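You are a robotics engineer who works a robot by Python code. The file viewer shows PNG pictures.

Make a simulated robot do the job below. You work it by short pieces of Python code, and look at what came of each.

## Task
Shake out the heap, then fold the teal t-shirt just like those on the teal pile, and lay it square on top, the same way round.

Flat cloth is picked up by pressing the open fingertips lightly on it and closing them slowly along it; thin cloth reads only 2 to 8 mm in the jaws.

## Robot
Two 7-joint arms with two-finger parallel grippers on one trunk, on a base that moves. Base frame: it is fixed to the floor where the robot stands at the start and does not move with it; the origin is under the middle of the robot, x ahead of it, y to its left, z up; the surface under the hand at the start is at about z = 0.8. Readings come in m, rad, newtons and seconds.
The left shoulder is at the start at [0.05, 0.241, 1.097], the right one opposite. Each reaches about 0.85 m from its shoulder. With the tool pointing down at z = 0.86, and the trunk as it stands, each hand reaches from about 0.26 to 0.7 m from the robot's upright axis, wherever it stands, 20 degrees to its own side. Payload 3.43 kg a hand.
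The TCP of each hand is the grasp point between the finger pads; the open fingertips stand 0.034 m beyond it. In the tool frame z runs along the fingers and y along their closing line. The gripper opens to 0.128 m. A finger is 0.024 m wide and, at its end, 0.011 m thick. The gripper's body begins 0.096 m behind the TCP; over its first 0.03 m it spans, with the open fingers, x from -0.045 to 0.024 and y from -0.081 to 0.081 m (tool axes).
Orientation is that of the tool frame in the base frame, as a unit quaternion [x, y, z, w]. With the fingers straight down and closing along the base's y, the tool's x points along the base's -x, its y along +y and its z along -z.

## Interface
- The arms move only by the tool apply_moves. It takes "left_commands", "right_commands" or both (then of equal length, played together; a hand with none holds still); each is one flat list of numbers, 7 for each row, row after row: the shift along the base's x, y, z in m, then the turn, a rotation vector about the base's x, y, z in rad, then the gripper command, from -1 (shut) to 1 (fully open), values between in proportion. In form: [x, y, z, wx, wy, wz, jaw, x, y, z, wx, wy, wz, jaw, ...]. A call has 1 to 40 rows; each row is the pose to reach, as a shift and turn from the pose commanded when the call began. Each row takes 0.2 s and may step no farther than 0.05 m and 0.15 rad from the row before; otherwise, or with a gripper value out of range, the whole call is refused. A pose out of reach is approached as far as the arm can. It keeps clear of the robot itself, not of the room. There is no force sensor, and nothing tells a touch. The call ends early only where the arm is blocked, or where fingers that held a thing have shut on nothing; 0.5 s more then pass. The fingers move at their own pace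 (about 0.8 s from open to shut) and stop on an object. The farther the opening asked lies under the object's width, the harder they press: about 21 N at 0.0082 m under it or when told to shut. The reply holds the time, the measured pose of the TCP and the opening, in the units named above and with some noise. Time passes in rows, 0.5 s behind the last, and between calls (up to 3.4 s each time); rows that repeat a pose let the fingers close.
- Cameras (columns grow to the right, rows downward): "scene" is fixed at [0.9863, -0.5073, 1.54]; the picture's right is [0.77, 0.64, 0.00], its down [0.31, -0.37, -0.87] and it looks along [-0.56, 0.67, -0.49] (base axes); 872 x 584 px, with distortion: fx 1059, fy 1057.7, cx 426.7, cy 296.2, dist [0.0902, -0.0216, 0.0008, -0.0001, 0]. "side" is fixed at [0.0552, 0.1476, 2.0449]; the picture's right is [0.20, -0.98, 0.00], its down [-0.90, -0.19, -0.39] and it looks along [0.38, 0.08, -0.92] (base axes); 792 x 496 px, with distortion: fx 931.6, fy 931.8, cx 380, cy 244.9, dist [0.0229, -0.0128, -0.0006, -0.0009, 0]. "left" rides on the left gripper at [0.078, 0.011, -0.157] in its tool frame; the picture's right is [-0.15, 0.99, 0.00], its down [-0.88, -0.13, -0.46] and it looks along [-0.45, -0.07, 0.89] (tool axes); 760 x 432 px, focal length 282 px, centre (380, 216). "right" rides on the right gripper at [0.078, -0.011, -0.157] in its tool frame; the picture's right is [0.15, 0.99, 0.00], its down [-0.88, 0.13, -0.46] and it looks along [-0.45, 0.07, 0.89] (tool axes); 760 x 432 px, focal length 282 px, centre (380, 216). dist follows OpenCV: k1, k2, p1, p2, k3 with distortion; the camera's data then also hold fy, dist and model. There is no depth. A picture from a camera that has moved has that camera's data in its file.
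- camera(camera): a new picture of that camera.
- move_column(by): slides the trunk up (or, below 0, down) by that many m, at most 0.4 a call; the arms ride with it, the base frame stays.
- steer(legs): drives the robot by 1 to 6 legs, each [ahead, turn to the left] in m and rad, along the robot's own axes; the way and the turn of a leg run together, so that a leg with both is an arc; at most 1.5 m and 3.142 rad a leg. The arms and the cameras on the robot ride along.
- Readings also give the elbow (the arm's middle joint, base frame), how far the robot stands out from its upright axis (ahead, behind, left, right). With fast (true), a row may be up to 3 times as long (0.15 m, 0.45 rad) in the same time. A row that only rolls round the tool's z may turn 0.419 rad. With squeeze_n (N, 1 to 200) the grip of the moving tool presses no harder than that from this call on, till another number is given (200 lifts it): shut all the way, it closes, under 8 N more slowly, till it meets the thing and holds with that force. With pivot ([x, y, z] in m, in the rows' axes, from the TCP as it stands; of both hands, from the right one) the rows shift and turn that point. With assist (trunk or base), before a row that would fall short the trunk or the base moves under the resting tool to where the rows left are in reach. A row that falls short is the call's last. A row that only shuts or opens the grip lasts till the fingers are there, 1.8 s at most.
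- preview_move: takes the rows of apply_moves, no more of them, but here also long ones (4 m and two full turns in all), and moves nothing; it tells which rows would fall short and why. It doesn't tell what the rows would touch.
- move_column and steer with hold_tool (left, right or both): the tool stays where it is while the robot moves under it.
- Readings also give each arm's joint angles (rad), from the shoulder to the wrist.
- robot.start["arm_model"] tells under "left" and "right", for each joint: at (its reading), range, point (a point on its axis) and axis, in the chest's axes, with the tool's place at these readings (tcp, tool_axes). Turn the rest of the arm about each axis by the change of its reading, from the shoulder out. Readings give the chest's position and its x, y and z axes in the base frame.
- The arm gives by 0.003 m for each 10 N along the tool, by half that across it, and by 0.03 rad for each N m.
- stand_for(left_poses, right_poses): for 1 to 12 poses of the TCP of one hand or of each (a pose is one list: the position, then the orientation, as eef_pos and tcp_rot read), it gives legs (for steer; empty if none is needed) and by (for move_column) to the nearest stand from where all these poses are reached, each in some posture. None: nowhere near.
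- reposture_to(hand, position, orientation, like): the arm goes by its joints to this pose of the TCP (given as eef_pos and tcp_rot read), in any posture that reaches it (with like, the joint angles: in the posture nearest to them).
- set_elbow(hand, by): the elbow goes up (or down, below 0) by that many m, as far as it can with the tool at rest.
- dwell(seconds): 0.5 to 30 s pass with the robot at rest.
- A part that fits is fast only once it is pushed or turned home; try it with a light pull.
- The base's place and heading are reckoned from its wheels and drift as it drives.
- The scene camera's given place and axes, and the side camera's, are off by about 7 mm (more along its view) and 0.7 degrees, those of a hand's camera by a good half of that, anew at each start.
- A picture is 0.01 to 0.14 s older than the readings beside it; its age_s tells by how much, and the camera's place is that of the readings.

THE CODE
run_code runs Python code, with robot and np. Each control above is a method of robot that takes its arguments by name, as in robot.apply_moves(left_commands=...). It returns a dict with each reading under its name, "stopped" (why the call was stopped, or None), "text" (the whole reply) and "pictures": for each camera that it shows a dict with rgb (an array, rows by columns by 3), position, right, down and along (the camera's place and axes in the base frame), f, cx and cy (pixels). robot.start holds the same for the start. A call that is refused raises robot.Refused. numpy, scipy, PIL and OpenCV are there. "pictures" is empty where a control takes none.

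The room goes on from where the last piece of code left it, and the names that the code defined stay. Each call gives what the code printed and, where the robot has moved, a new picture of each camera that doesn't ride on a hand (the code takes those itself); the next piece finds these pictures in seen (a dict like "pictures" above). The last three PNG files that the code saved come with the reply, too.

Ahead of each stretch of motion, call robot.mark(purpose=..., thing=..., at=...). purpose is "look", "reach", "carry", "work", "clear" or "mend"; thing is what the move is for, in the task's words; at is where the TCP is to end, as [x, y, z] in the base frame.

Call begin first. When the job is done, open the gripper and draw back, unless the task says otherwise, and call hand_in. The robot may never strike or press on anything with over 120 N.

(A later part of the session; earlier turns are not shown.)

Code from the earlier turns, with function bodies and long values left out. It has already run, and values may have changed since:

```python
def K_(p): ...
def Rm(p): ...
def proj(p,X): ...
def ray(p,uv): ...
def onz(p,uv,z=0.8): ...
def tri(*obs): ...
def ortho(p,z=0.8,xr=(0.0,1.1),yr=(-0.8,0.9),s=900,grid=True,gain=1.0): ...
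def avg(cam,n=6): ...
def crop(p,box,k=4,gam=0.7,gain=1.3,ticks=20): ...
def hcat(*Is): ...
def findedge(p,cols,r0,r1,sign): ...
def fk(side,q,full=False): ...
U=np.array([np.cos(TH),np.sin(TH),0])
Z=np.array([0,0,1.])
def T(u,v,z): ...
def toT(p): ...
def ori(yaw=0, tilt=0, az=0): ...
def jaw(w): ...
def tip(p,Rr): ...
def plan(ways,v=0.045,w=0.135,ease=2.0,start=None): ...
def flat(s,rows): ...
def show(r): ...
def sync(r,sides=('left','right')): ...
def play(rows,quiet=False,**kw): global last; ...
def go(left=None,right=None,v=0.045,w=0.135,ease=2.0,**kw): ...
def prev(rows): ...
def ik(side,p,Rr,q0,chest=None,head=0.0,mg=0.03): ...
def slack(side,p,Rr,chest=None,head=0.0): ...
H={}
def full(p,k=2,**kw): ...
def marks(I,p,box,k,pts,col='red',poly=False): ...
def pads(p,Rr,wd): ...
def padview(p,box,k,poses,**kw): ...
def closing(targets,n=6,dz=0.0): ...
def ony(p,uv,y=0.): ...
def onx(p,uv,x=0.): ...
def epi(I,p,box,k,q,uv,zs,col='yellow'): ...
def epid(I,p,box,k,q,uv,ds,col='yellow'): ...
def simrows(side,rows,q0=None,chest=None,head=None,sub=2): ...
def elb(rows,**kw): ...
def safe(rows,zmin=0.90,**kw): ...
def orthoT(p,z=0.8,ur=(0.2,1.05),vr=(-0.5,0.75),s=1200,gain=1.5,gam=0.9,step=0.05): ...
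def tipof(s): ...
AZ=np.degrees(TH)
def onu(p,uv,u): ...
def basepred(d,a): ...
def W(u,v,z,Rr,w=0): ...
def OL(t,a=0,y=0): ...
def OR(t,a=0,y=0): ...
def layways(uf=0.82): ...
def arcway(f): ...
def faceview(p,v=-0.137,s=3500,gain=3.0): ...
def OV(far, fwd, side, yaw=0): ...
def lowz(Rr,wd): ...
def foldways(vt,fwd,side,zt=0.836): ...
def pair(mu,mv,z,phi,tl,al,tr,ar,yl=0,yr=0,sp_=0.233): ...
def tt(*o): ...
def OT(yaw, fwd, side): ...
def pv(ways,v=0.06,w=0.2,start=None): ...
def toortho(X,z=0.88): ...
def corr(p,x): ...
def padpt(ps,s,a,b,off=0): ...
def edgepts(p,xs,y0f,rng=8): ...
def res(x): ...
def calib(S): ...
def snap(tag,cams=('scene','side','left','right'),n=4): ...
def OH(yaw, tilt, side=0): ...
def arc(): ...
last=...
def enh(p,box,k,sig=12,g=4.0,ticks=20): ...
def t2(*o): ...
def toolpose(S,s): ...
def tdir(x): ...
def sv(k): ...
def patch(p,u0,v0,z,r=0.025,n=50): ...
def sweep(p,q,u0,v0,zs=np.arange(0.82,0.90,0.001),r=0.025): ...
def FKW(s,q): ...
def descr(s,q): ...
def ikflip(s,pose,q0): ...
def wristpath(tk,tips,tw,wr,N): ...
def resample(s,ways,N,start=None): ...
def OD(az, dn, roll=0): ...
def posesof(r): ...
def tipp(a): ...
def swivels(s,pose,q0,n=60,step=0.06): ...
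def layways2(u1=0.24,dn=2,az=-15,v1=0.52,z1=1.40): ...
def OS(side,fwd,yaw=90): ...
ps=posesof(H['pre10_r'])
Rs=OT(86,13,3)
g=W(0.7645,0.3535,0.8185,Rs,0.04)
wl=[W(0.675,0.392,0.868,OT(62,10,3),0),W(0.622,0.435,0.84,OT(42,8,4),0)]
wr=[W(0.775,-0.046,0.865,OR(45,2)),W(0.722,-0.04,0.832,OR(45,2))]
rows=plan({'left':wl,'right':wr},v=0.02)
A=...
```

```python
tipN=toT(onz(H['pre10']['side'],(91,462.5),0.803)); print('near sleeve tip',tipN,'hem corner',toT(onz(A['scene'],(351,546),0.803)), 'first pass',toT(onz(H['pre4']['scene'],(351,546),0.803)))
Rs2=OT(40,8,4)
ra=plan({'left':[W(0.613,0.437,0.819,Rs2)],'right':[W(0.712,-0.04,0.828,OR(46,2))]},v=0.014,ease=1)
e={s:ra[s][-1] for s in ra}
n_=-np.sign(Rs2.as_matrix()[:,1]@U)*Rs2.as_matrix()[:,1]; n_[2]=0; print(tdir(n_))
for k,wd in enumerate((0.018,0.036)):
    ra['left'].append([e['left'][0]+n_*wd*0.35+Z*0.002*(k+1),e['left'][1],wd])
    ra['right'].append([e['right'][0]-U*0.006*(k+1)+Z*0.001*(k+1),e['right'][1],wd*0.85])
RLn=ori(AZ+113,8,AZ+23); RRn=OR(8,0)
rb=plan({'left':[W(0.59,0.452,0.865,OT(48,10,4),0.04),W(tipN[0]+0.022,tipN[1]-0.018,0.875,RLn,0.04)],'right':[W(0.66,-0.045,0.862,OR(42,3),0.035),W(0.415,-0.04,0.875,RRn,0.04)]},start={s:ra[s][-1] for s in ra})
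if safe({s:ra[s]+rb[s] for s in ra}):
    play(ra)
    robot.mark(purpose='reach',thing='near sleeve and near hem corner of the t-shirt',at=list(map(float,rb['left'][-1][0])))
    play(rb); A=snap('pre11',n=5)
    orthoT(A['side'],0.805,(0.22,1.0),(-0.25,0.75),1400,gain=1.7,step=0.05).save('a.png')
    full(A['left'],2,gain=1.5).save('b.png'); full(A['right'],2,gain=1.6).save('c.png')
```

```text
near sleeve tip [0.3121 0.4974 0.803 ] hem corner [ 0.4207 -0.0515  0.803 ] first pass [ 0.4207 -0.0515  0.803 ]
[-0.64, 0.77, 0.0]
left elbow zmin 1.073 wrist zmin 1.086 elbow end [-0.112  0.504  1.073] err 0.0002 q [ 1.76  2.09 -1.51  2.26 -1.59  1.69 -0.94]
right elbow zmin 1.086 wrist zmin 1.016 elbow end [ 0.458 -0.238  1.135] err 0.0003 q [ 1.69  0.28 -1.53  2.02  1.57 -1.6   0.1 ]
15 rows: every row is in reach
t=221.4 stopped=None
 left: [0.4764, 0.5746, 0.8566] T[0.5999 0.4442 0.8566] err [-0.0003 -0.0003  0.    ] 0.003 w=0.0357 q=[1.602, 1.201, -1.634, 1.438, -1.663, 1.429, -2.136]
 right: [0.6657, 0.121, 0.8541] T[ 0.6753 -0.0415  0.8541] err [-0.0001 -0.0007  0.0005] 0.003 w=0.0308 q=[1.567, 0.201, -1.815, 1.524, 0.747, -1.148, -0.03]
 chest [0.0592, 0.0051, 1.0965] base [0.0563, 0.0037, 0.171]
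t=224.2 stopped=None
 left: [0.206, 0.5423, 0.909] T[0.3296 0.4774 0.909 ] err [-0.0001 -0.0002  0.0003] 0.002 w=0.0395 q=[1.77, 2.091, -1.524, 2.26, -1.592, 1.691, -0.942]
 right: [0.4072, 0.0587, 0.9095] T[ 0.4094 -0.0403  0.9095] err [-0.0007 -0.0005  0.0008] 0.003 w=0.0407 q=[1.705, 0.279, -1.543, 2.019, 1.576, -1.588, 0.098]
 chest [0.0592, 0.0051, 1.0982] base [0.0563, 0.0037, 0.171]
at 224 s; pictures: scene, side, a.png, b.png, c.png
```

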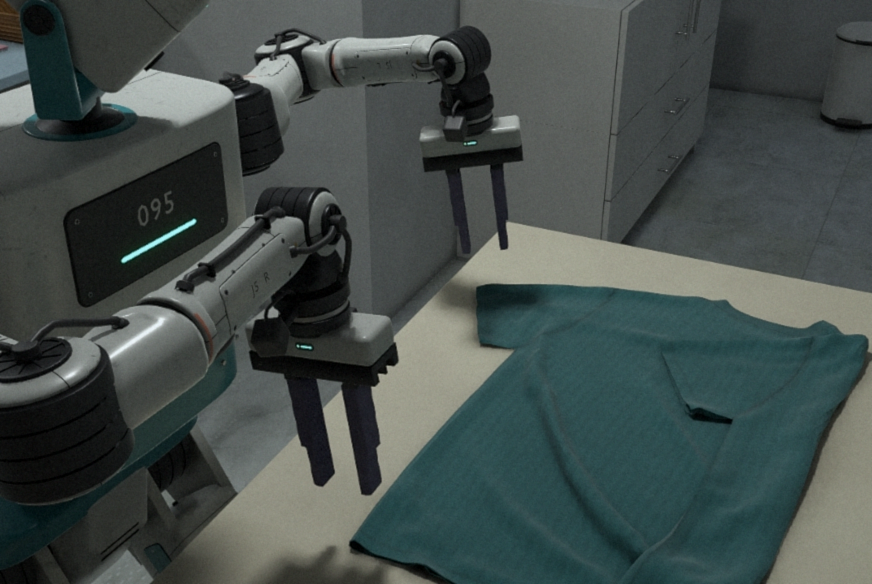

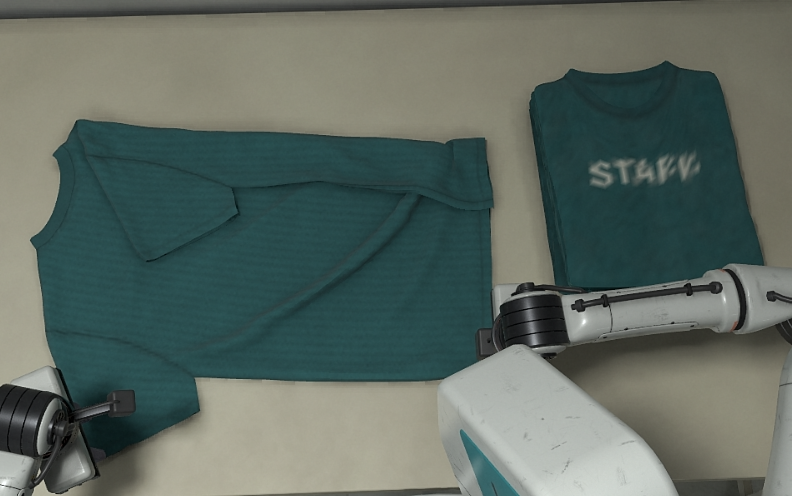

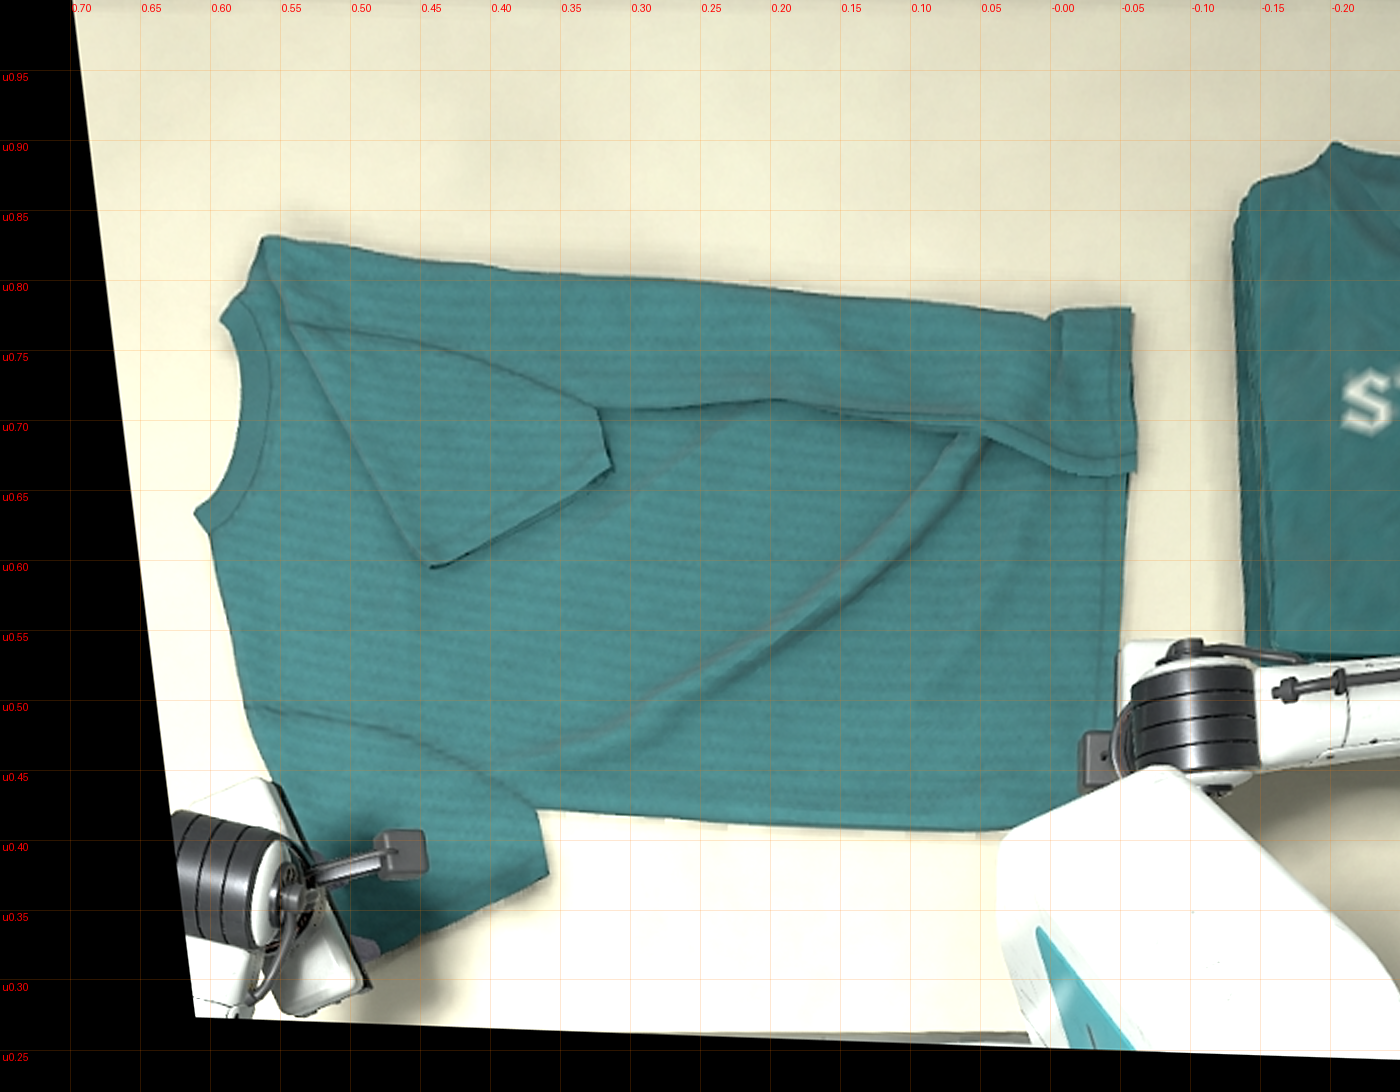

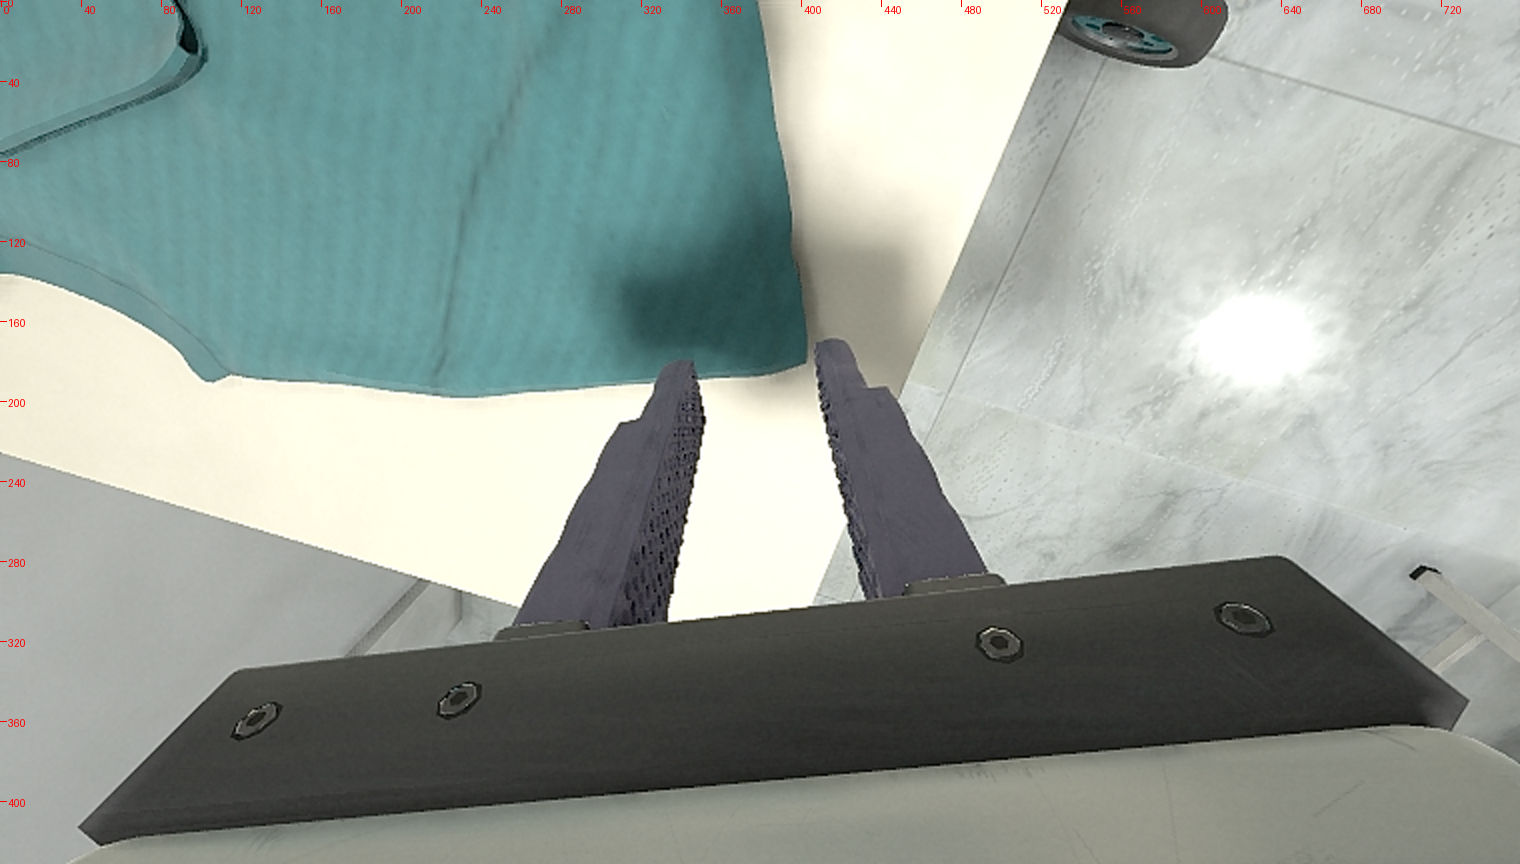

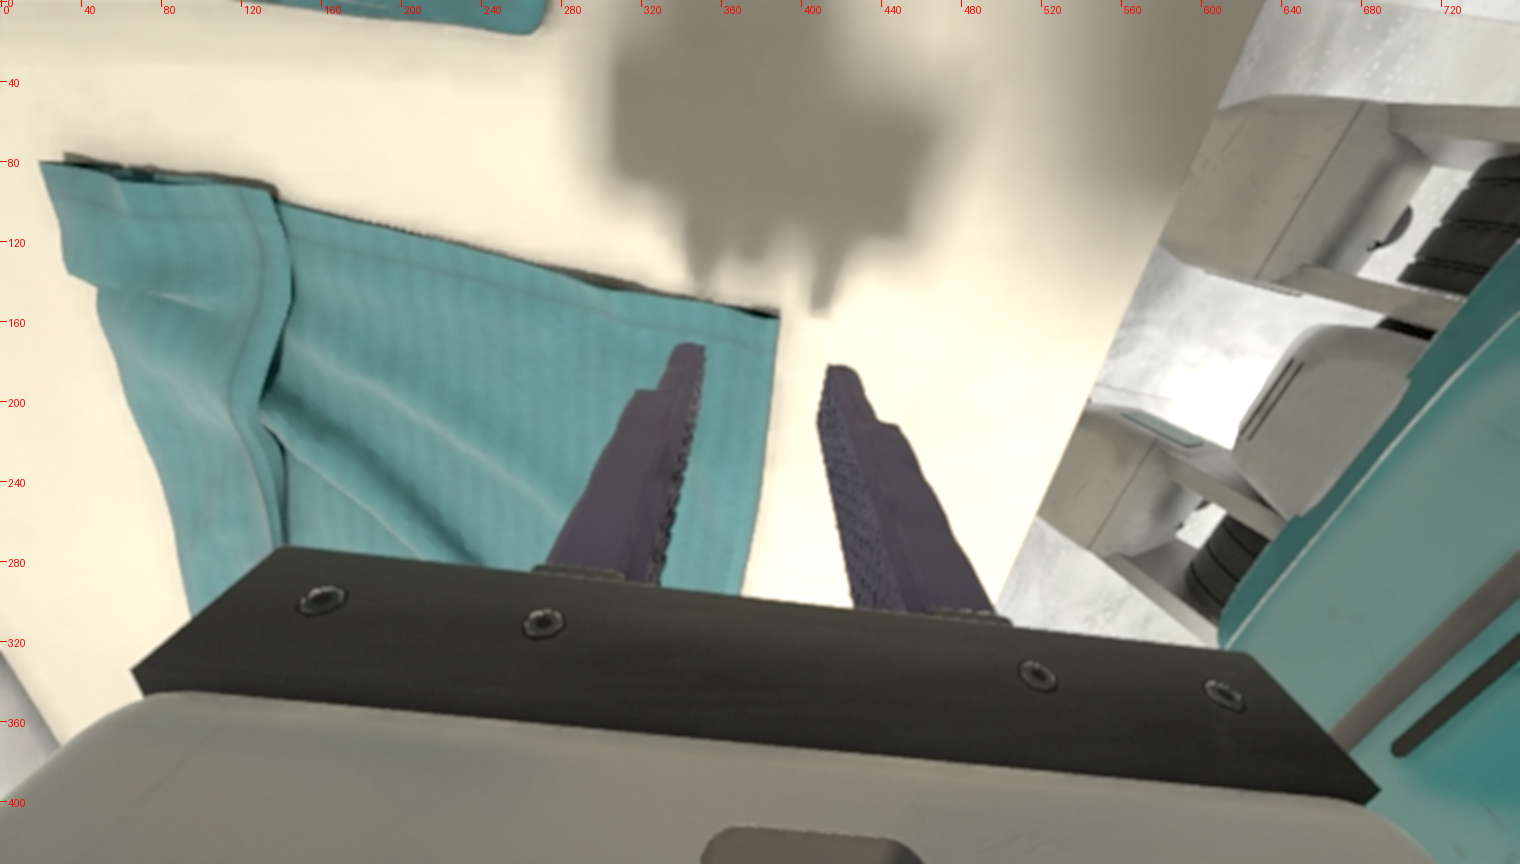

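```python
print('hem',[toT(onz(A['right'],uv,0.804)).round(4).tolist() for uv in [(389,157),(383,230),(300,141)]])
print('sleeve',[toT(onz(A['left'],uv,0.803)).round(4).tolist() for uv in [(402,180),(394,100),(380,5),(300,193)]])
RLn=ori(AZ+113,5,AZ+23); RRn=OR(5,0)
gL=W(0.3255,0.4785,0.8025,RLn,0.04); gR=W(0.420,-0.028,0.8025,RRn,0.04)
padview(A['left'],(280,90,480,240),5,[gL],gain=1.4).save('a.png'); padview(A['right'],(290,100,490,250),5,[gR],gain=1.4).save('b.png')
```

```text
hem [[0.417, -0.047, 0.804], [0.4106, 0.0301, 0.804], [0.5025, -0.0464, 0.804]]
sleeve [[0.3168, 0.4934, 0.803], [0.3436, 0.4273, 0.803], [0.3713, 0.3678, 0.803], [0.4127, 0.5387, 0.803]]
at 224 s; pictures: a.png, b.png
```

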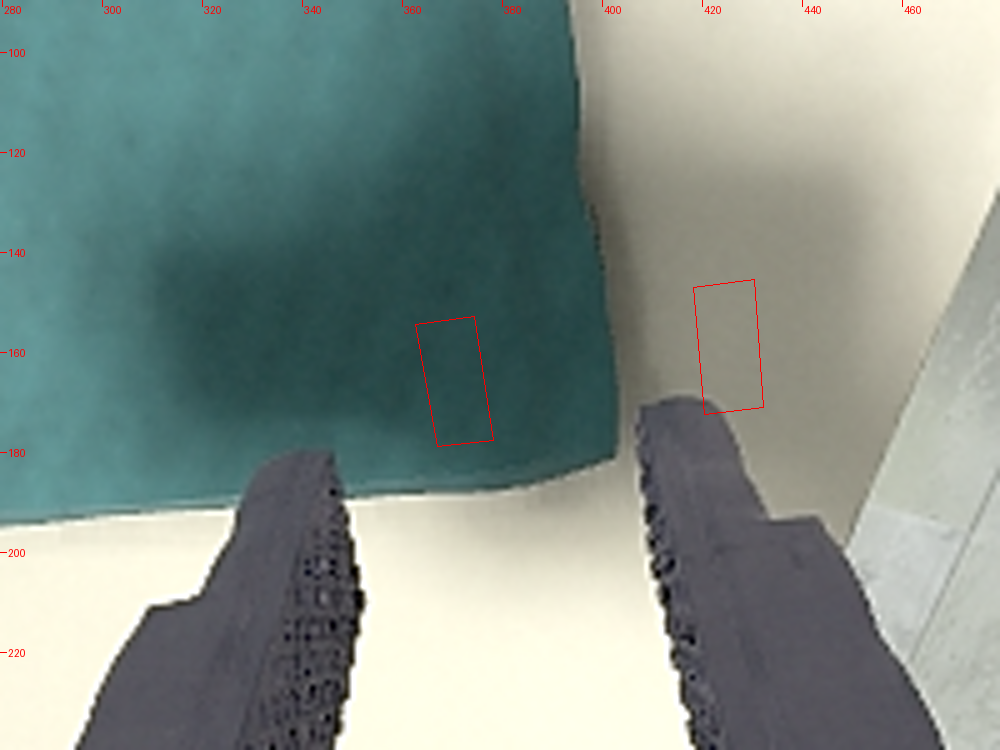

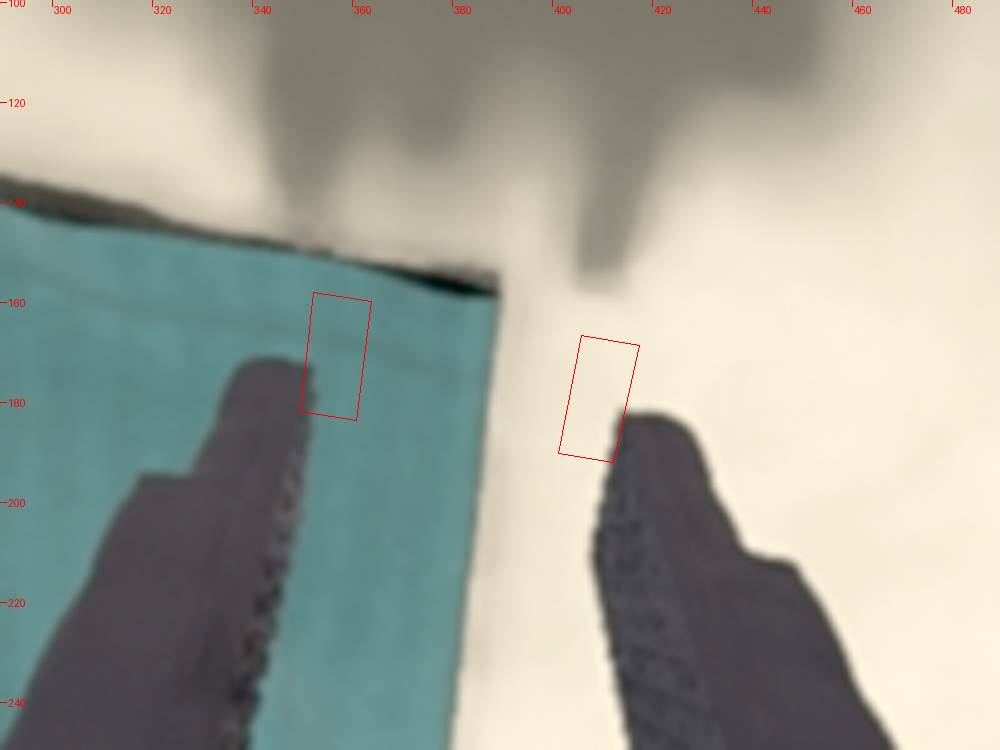

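```python
rows=plan({'left':[W(0.329,0.4795,0.822,RLn,0.04),W(0.329,0.4795,0.8025,RLn,0.04)],'right':[W(0.424,-0.029,0.822,RRn,0.04),W(0.424,-0.029,0.8025,RRn,0.04)]},v=0.025)
def arcway(f):
    a=np.pi*f; c=(1-np.cos(a))/2
    l=W(0.337+(0.725-0.337)*c,0.483+(0.421-0.483)*c,0.803+0.030*f+0.135*np.sin(a),ori(AZ+113-55*f,5+9*f,AZ+23-13*f))
    r=W(0.433+(0.570-0.433)*c,-0.029-0.012*c,0.803+0.022*f+0.045*np.sin(a),OR(5-13*f,0,-5*f))
    return l,r
if safe(rows):
    play(rows)
    r=play(closing({'left':0.0,'right':0.0},4,{'left':T(0.92*0.009,0.39*0.009,-0.002),'right':T(0.009,0,-0.002)}))
    ws=[arcway(f) for f in np.linspace(0,1,9)[1:]]
    rows=plan({'left':[w[0] for w in ws],'right':[w[1] for w in ws]},v=0.03)
    if min(r['left_width'],r['right_width'])>0.0015 and safe(rows):
        robot.mark(purpose='work',thing='fold the near side of the t-shirt onto its back',at=[float(x) for x in ws[-1][0][0]])
        play(rows)
    A=snap('fold5',n=5)
    orthoT(A['side'],0.812,(0.35,0.95),(-0.2,0.7),1600,gain=1.7,step=0.05).save('a.png')
    orthoT(A['scene'],0.812,(0.35,0.95),(-0.2,0.7),1600,gain=2.6,step=0.05).save('b.png')
```

```text
left elbow zmin 1.073 wrist zmin 1.072 elbow end [-0.113  0.503  1.076] err 0.0003 q [ 1.71  2.09 -1.75  2.23 -1.71  1.49 -0.95]
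right elbow zmin 1.098 wrist zmin 1.072 elbow end [ 0.46  -0.225  1.098] err 0.0003 q [ 1.57  0.24 -1.66  1.92  1.46 -1.49  0.05]
5 rows: every row is in reach
t=225.6 stopped=None
 left: [0.2021, 0.5424, 0.8365] T[0.3258 0.4784 0.8365] err [-0.0005 -0.      0.0001] 0.002 w=0.0395 q=[1.709, 2.094, -1.754, 2.232, -1.714, 1.492, -0.953]
 right: [0.4152, 0.0723, 0.8367] T[ 0.4205 -0.029   0.8367] err [-0.0006 -0.0001  0.0003] 0.003 w=0.0407 q=[1.571, 0.237, -1.656, 1.922, 1.454, -1.496, 0.049]
 chest [0.0592, 0.0051, 1.0982] base [0.0563, 0.0037, 0.171]
t=226.7 stopped=None
 left: [0.2089, 0.5479, 0.8364] T[0.3337 0.4821 0.8364] err [-0.0009  0.0001  0.002 ] 0.003 w=0.003 q=[1.707, 2.066, -1.756, 2.201, -1.71, 1.484, -0.955]
 right: [0.4241, 0.0739, 0.8364] T[ 0.4295 -0.0295  0.8364] err [-0.0004 -0.0007  0.002 ] 0.002 w=0.0034 q=[1.569, 0.237, -1.655, 1.89, 1.454, -1.492, 0.017]
 chest [0.0588, 0.0047, 1.0983] base [0.0563, 0.0037, 0.171]
left elbow zmin 1.077 wrist zmin 1.084 elbow end [0.248 0.504 1.094] err 0.0003 q [ 1.55  0.84 -1.53  0.91 -1.67  1.35 -1.99]
right elbow zmin 1.096 wrist zmin 1.075 elbow end [ 0.452 -0.157  1.096] err 0.0002 q [ 1.56  0.02 -1.58  0.97  1.68 -1.65 -0.6 ]
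19 rows: every row is in reach
t=231.1 stopped=None
 left: [0.5952, 0.5789, 0.8664] T[0.7163 0.42   0.8664] err [-0.0007  0.0002  0.0004] 0.003 w=0.0023 q=[1.536, 0.85, -1.504, 0.918, -1.688, 1.354, -1.983]
 right: [0.5668, 0.0971, 0.8592] T[ 0.5736 -0.0411  0.8592] err [-0.0011 -0.0004  0.0005] 0.002 w=0.0034 q=[1.564, 0.021, -1.571, 0.983, 1.672, -1.653, -0.59]
 chest [0.059, 0.0051, 1.0969] base [0.0563, 0.0037, 0.171]
at 231 s; pictures: scene, side, a.png, b.png
```

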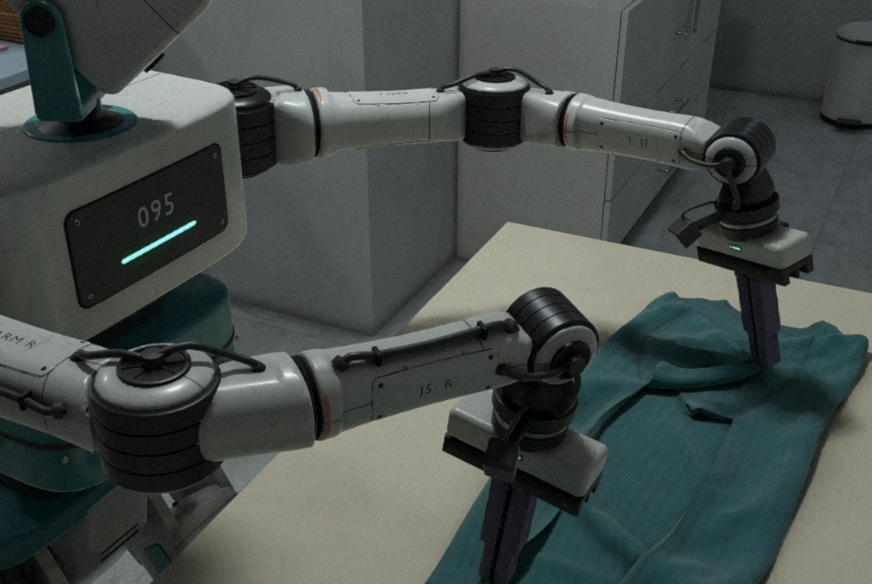

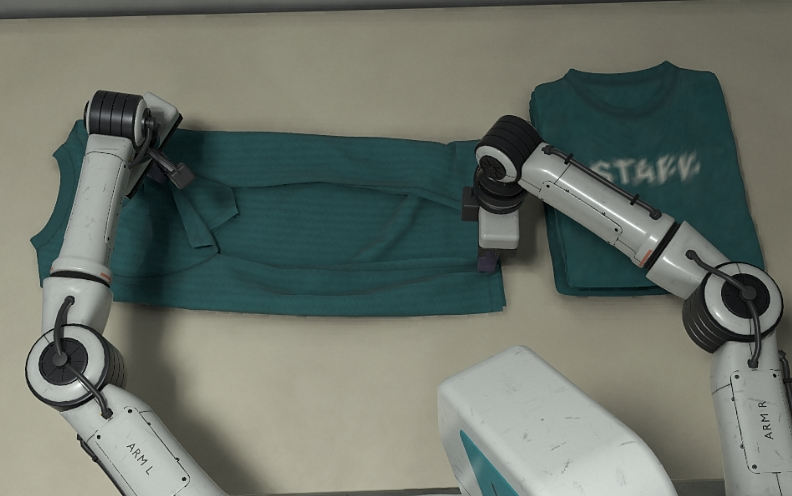

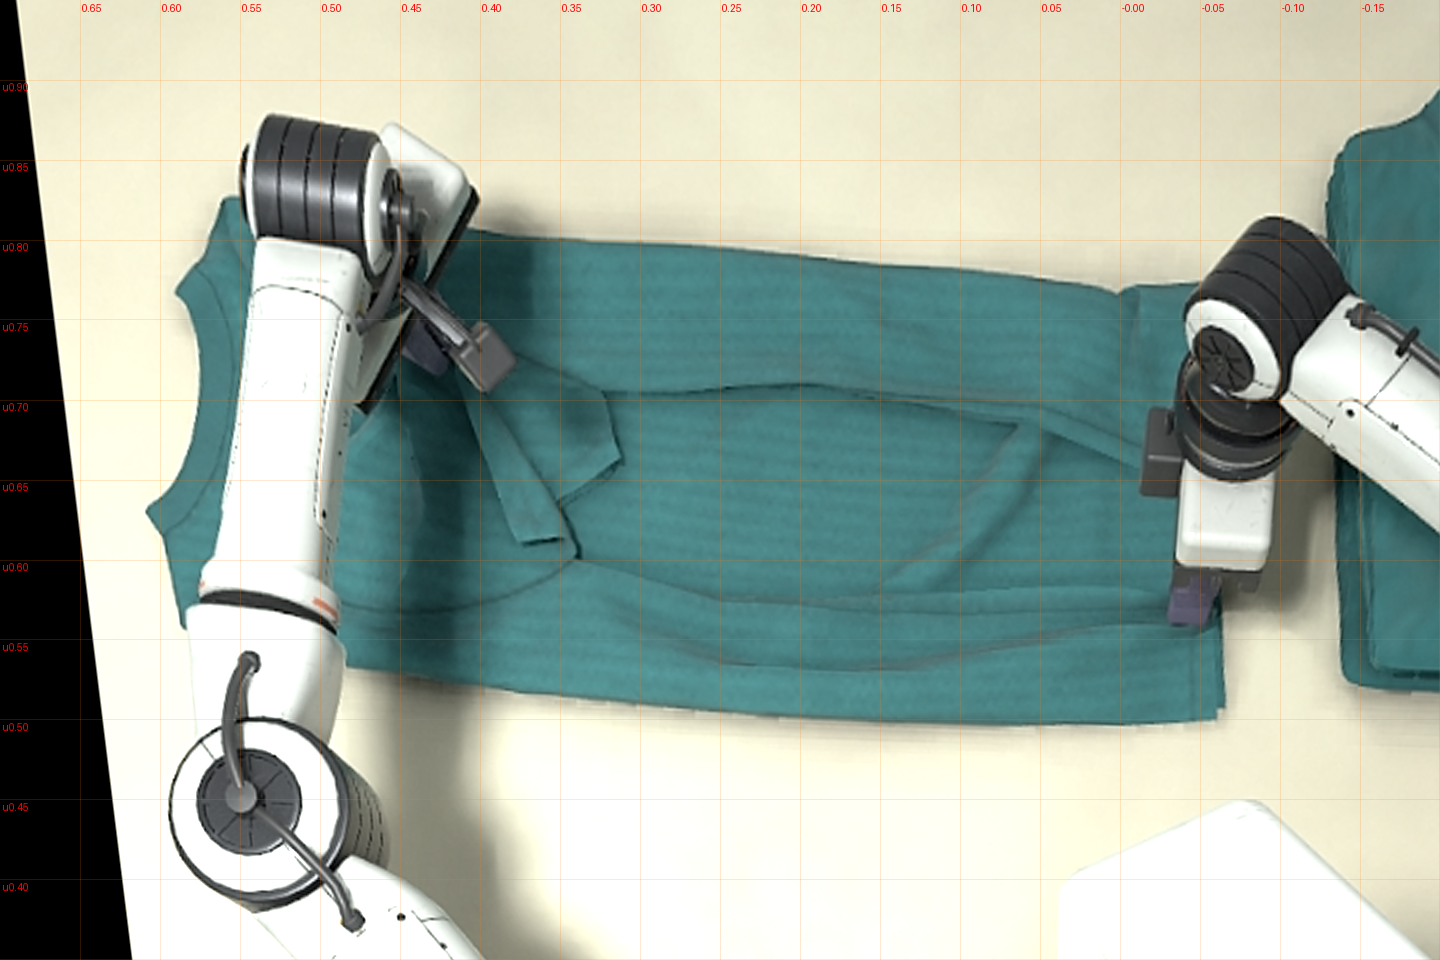

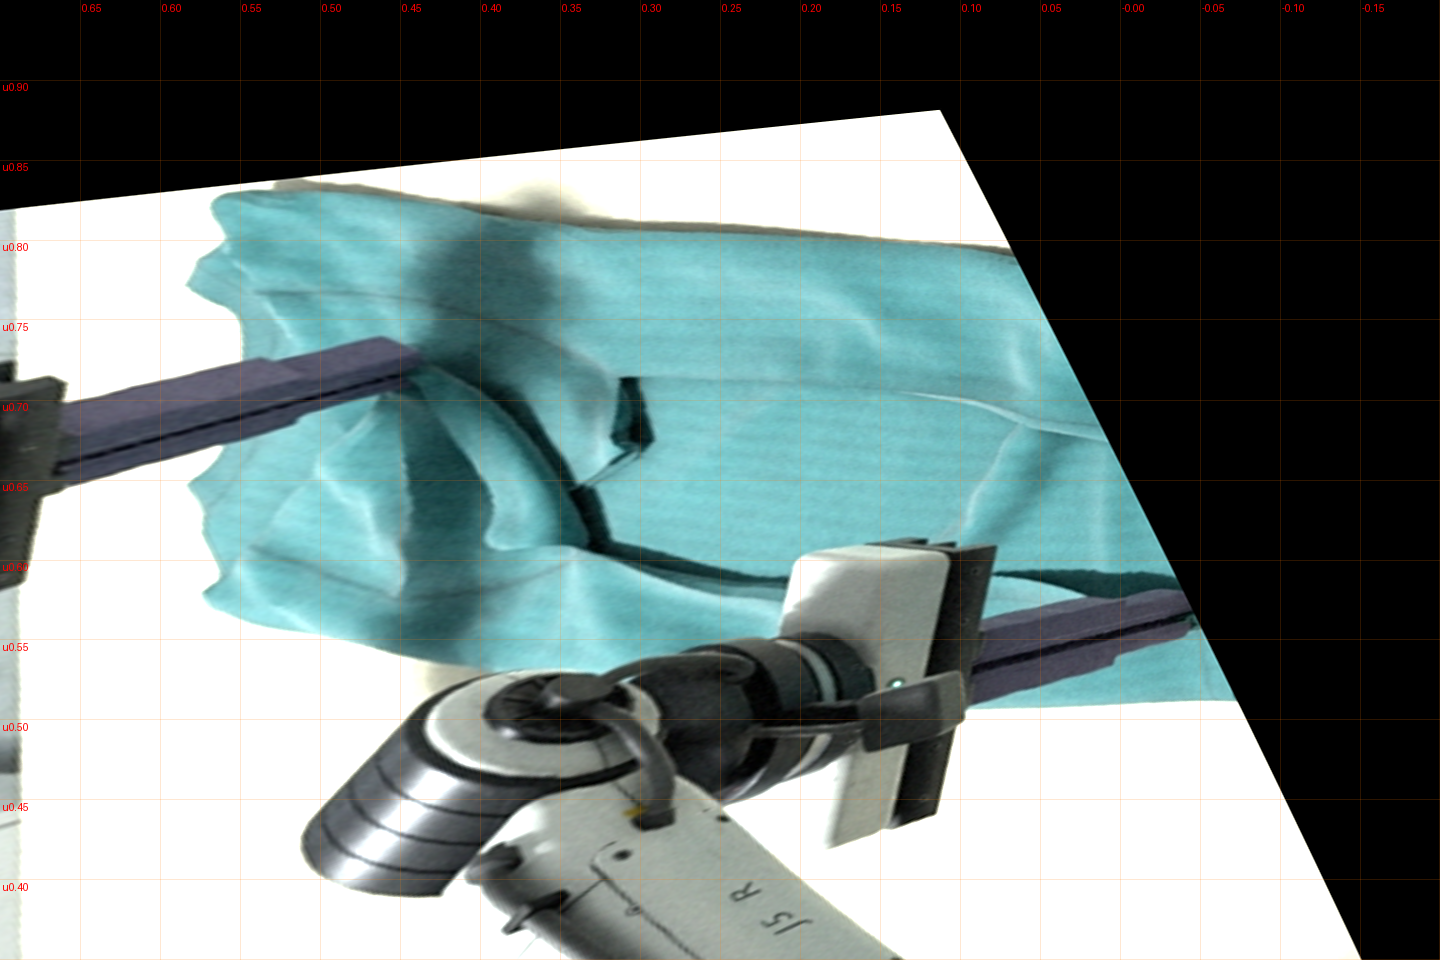

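```python
RLe=ori(AZ+58,17,AZ+5); RRe=OR(-6,0,-5)
rows=plan({'left':[W(0.751,0.431,0.832,RLe)],'right':[W(0.585,-0.037,0.82,RRe)]},v=0.013,ease=1)
if safe(rows):
    play(rows); A=snap('fold6',n=5)
    orthoT(A['side'],0.812,(0.35,0.95),(-0.2,0.7),1600,gain=1.7,step=0.05).save('a.png')
    crop(A['scene'],(560,270,872,500),4,gain=2.6).save('b.png'); full(A['left'],2,gain=1.5).save('c.png')
```

```text
left elbow zmin 1.088 wrist zmin 1.090 elbow end [0.261 0.494 1.088] err 0.0002 q [ 1.52  0.79 -1.48  0.76 -1.67  1.29 -2.08]
right elbow zmin 1.093 wrist zmin 1.089 elbow end [ 0.45  -0.148  1.093] err 0.0002 q [ 1.56 -0.01 -1.58  0.92  1.65 -1.62 -0.62]
3 rows: every row is in reach
t=232.3 stopped=None
 left: [0.6164, 0.5951, 0.8645] T[0.7407 0.4306 0.8645] err [-0.0005  0.0004 -0.    ] 0.005 w=0.0023 q=[1.522, 0.796, -1.482, 0.773, -1.676, 1.286, -2.079]
 right: [0.5795, 0.1043, 0.8545] T[ 0.5876 -0.0371  0.8545] err [-0.0009 -0.0004  0.0007] 0.002 w=0.0034 q=[1.559, -0.01, -1.576, 0.922, 1.644, -1.628, -0.621]
 chest [0.059, 0.0052, 1.0969] base [0.0563, 0.0037, 0.171]
at 233 s; pictures: scene, side, a.png, b.png, c.png
```

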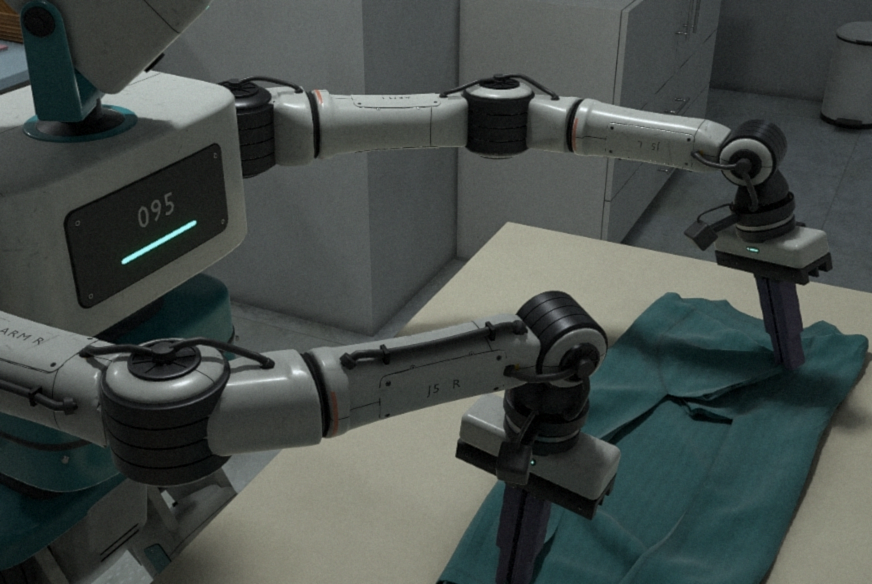

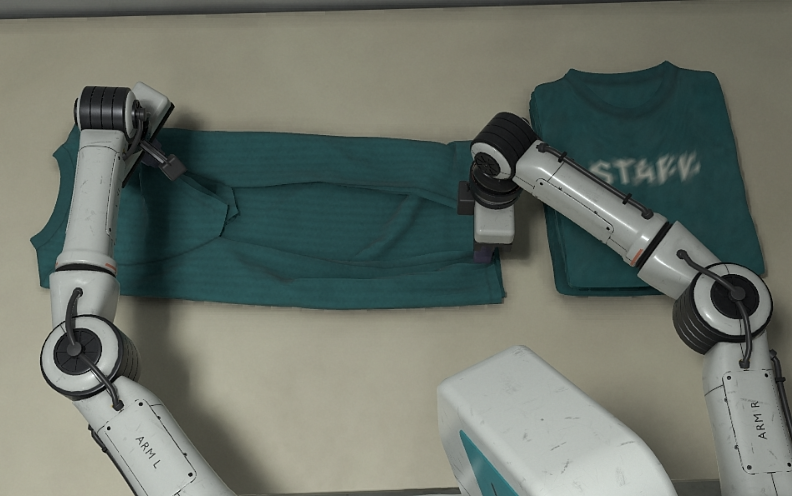

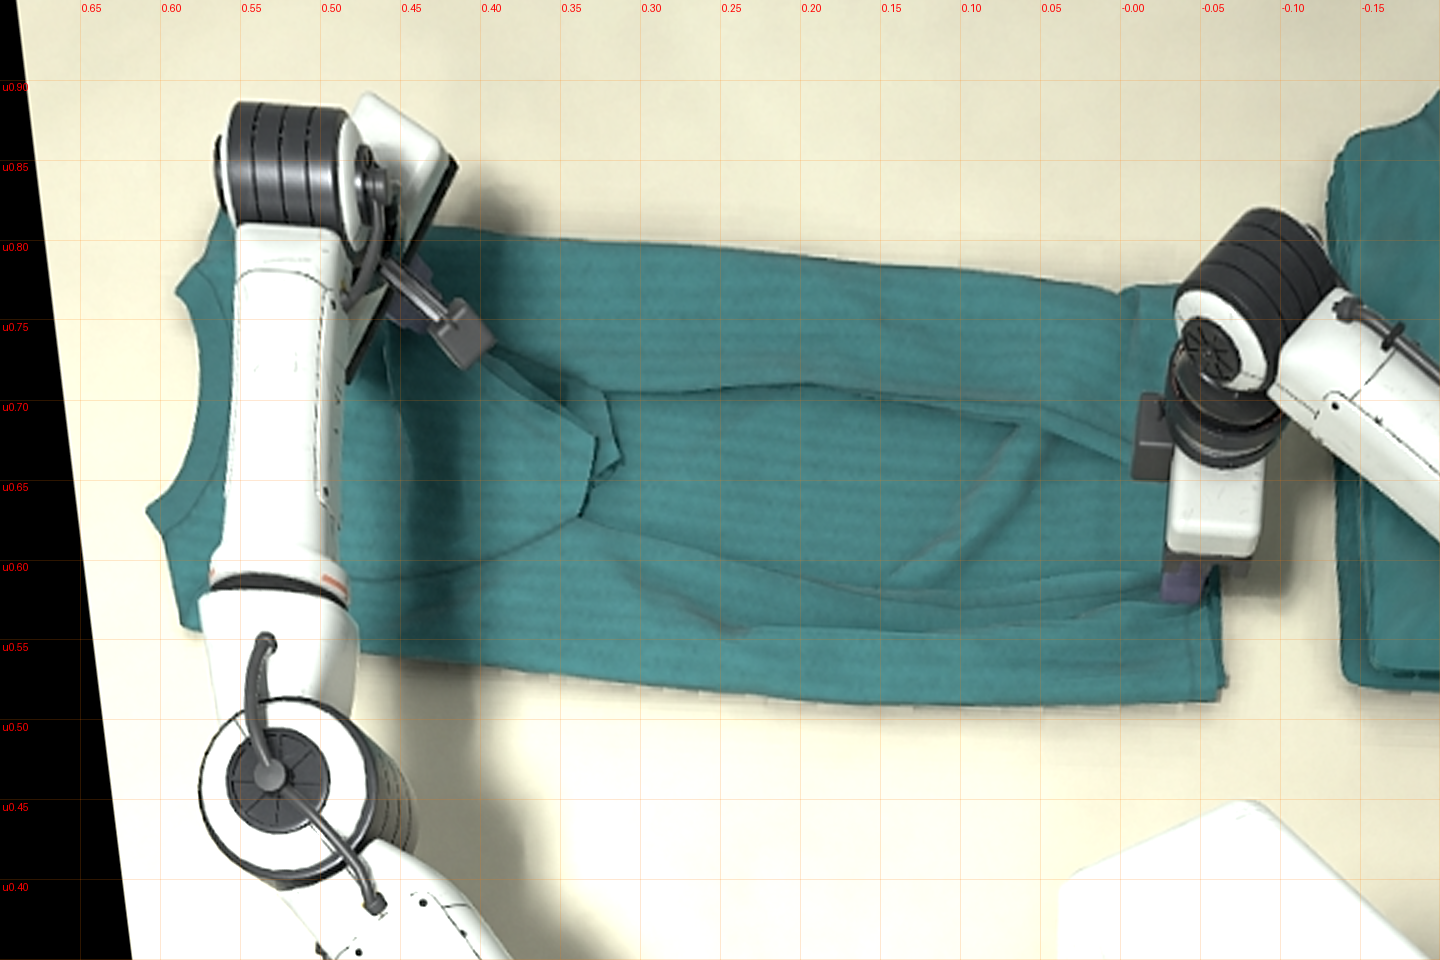

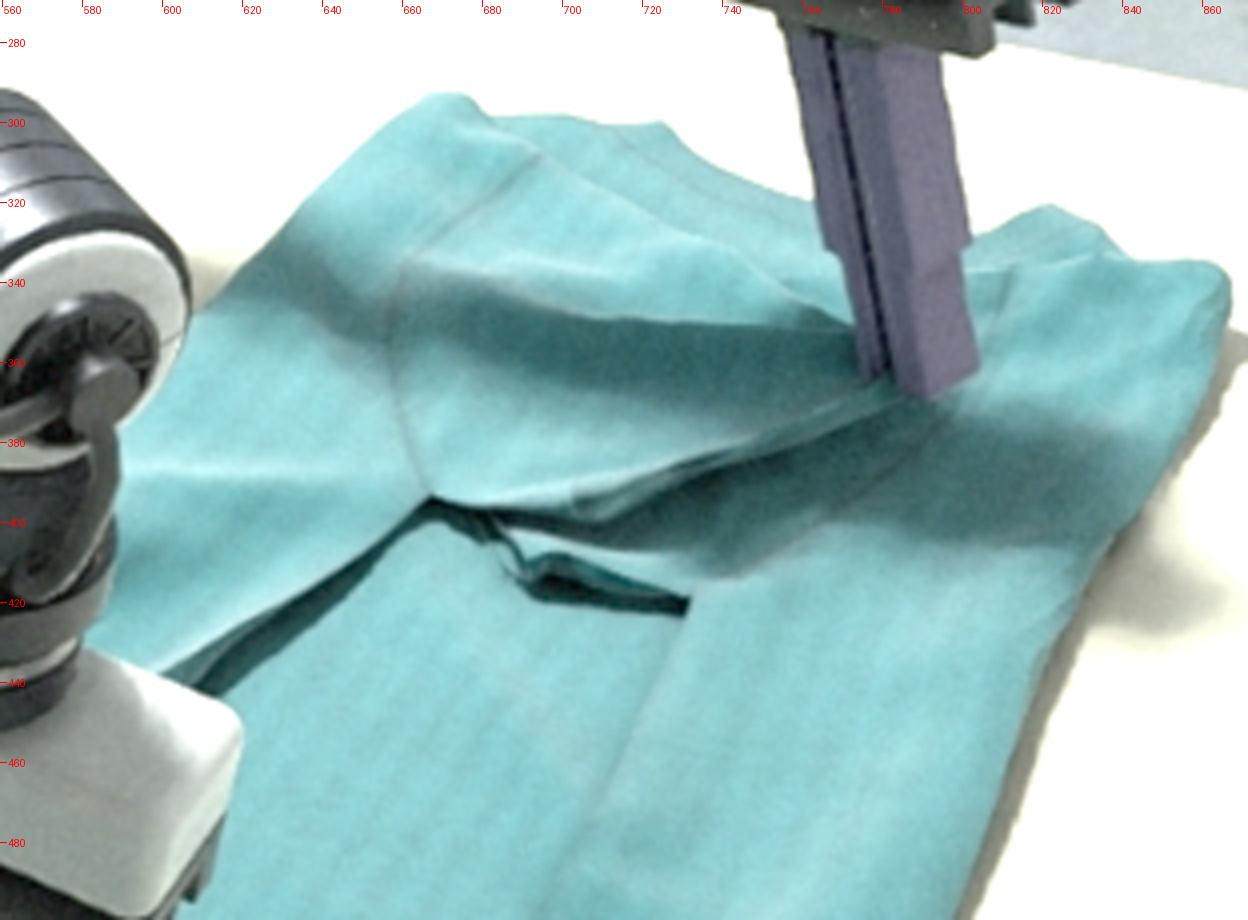

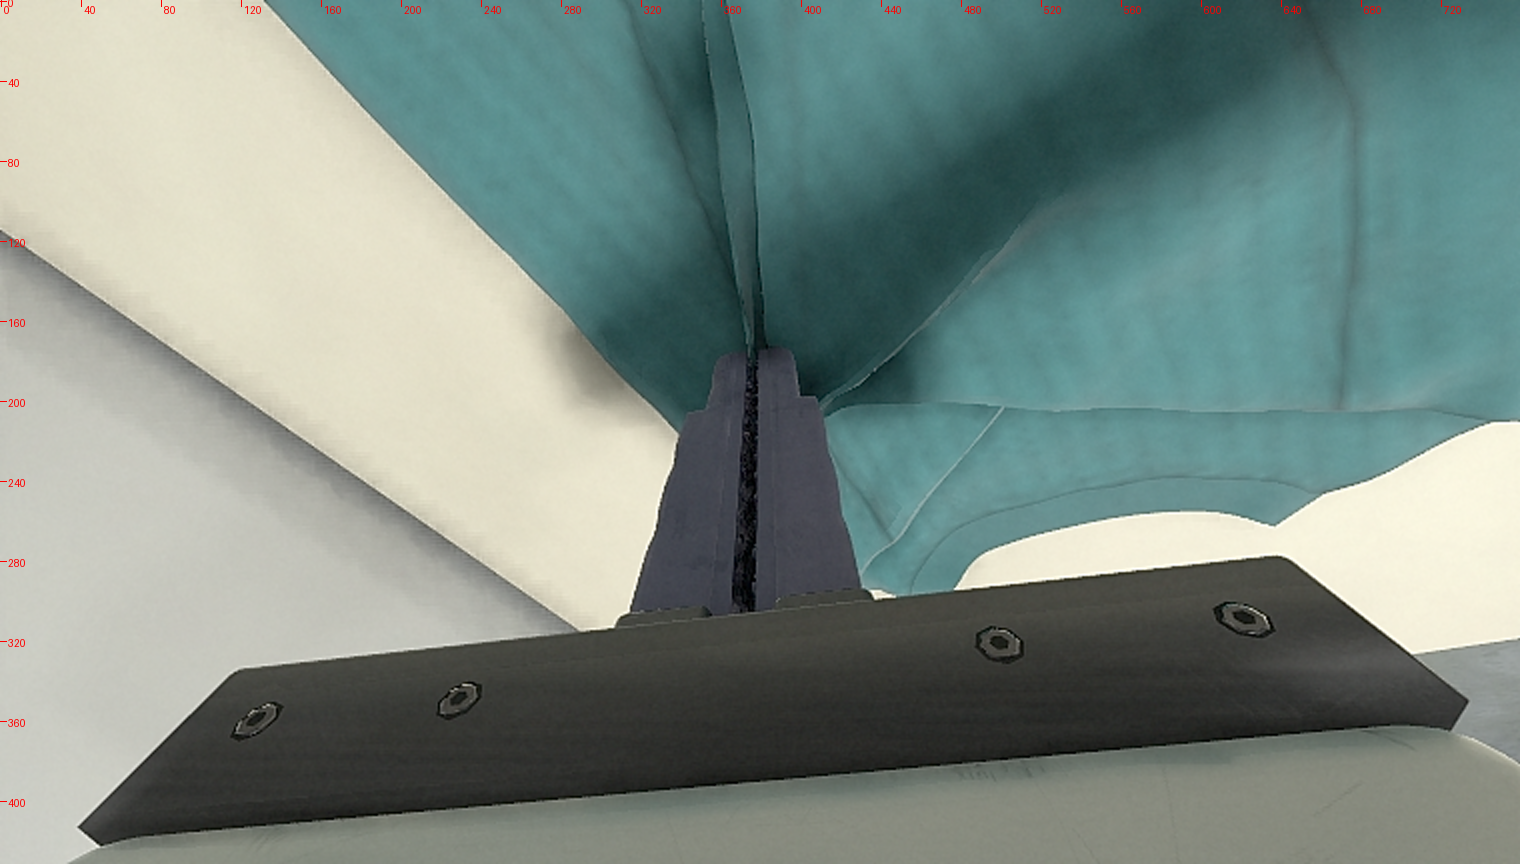

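```python
import inspect, linecache
ks=sorted([k for k in linecache.cache if k.startswith('code')],key=lambda k:int(k[4:]) if k[4:].isdigit() else -1)
A=snap('now7')
orthoT(A['side'],0.81,(0.3,1.0),(-0.5,0.75),1100,gain=1.8).save('a.png')
full(A['scene']).save('b.png')
hcat(full(A['left']),full(A['right'])).save('c.png')
print({k:v for k,v in last.items() if k not in('pictures','text')})
```

```text
{'stopped': None, 'time': 232.3, 'left_eef_pos': [0.6164, 0.5951, 0.8645], 'left_tcp_rot': [-0.579, 0.802, -0.044, 0.143], 'left_width': 0.0023, 'left_joint angles': [1.522, 0.796, -1.482, 0.773, -1.676, 1.286, -2.079], 'left_elbow': [0.26, 0.495, 1.087], 'right_eef_pos': [0.5795, 0.1043, 0.8545], 'right_tcp_rot': [0.759, -0.649, -0.03, 0.043], 'right_width': 0.0034, 'right_joint angles': [1.559, -0.01, -1.576, 0.922, 1.644, -1.628, -0.621], 'right_elbow': [0.451, -0.148, 1.093], "left joints allow a turn about the tool's z of": [0.873, -5.061], "right joints allow a turn about the tool's z of": [3.665, -2.269], 'trunk travel left (down, up)': [-0.268, 0.133], 'robot x, y, heading': [0.0563, 0.0037, 0.171], 'stands out': [0.69, 0.28, 0.53, 0.29], 'chest position': [0.059, 0.0052, 1.0969], 'chest axes': [[0.9855, 0.1699, 0.0001], [-0.1699, 0.9855, -0.0002], [-0.0001, 0.0001, 1.0]]}
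at 233 s; pictures: a.png, b.png
```

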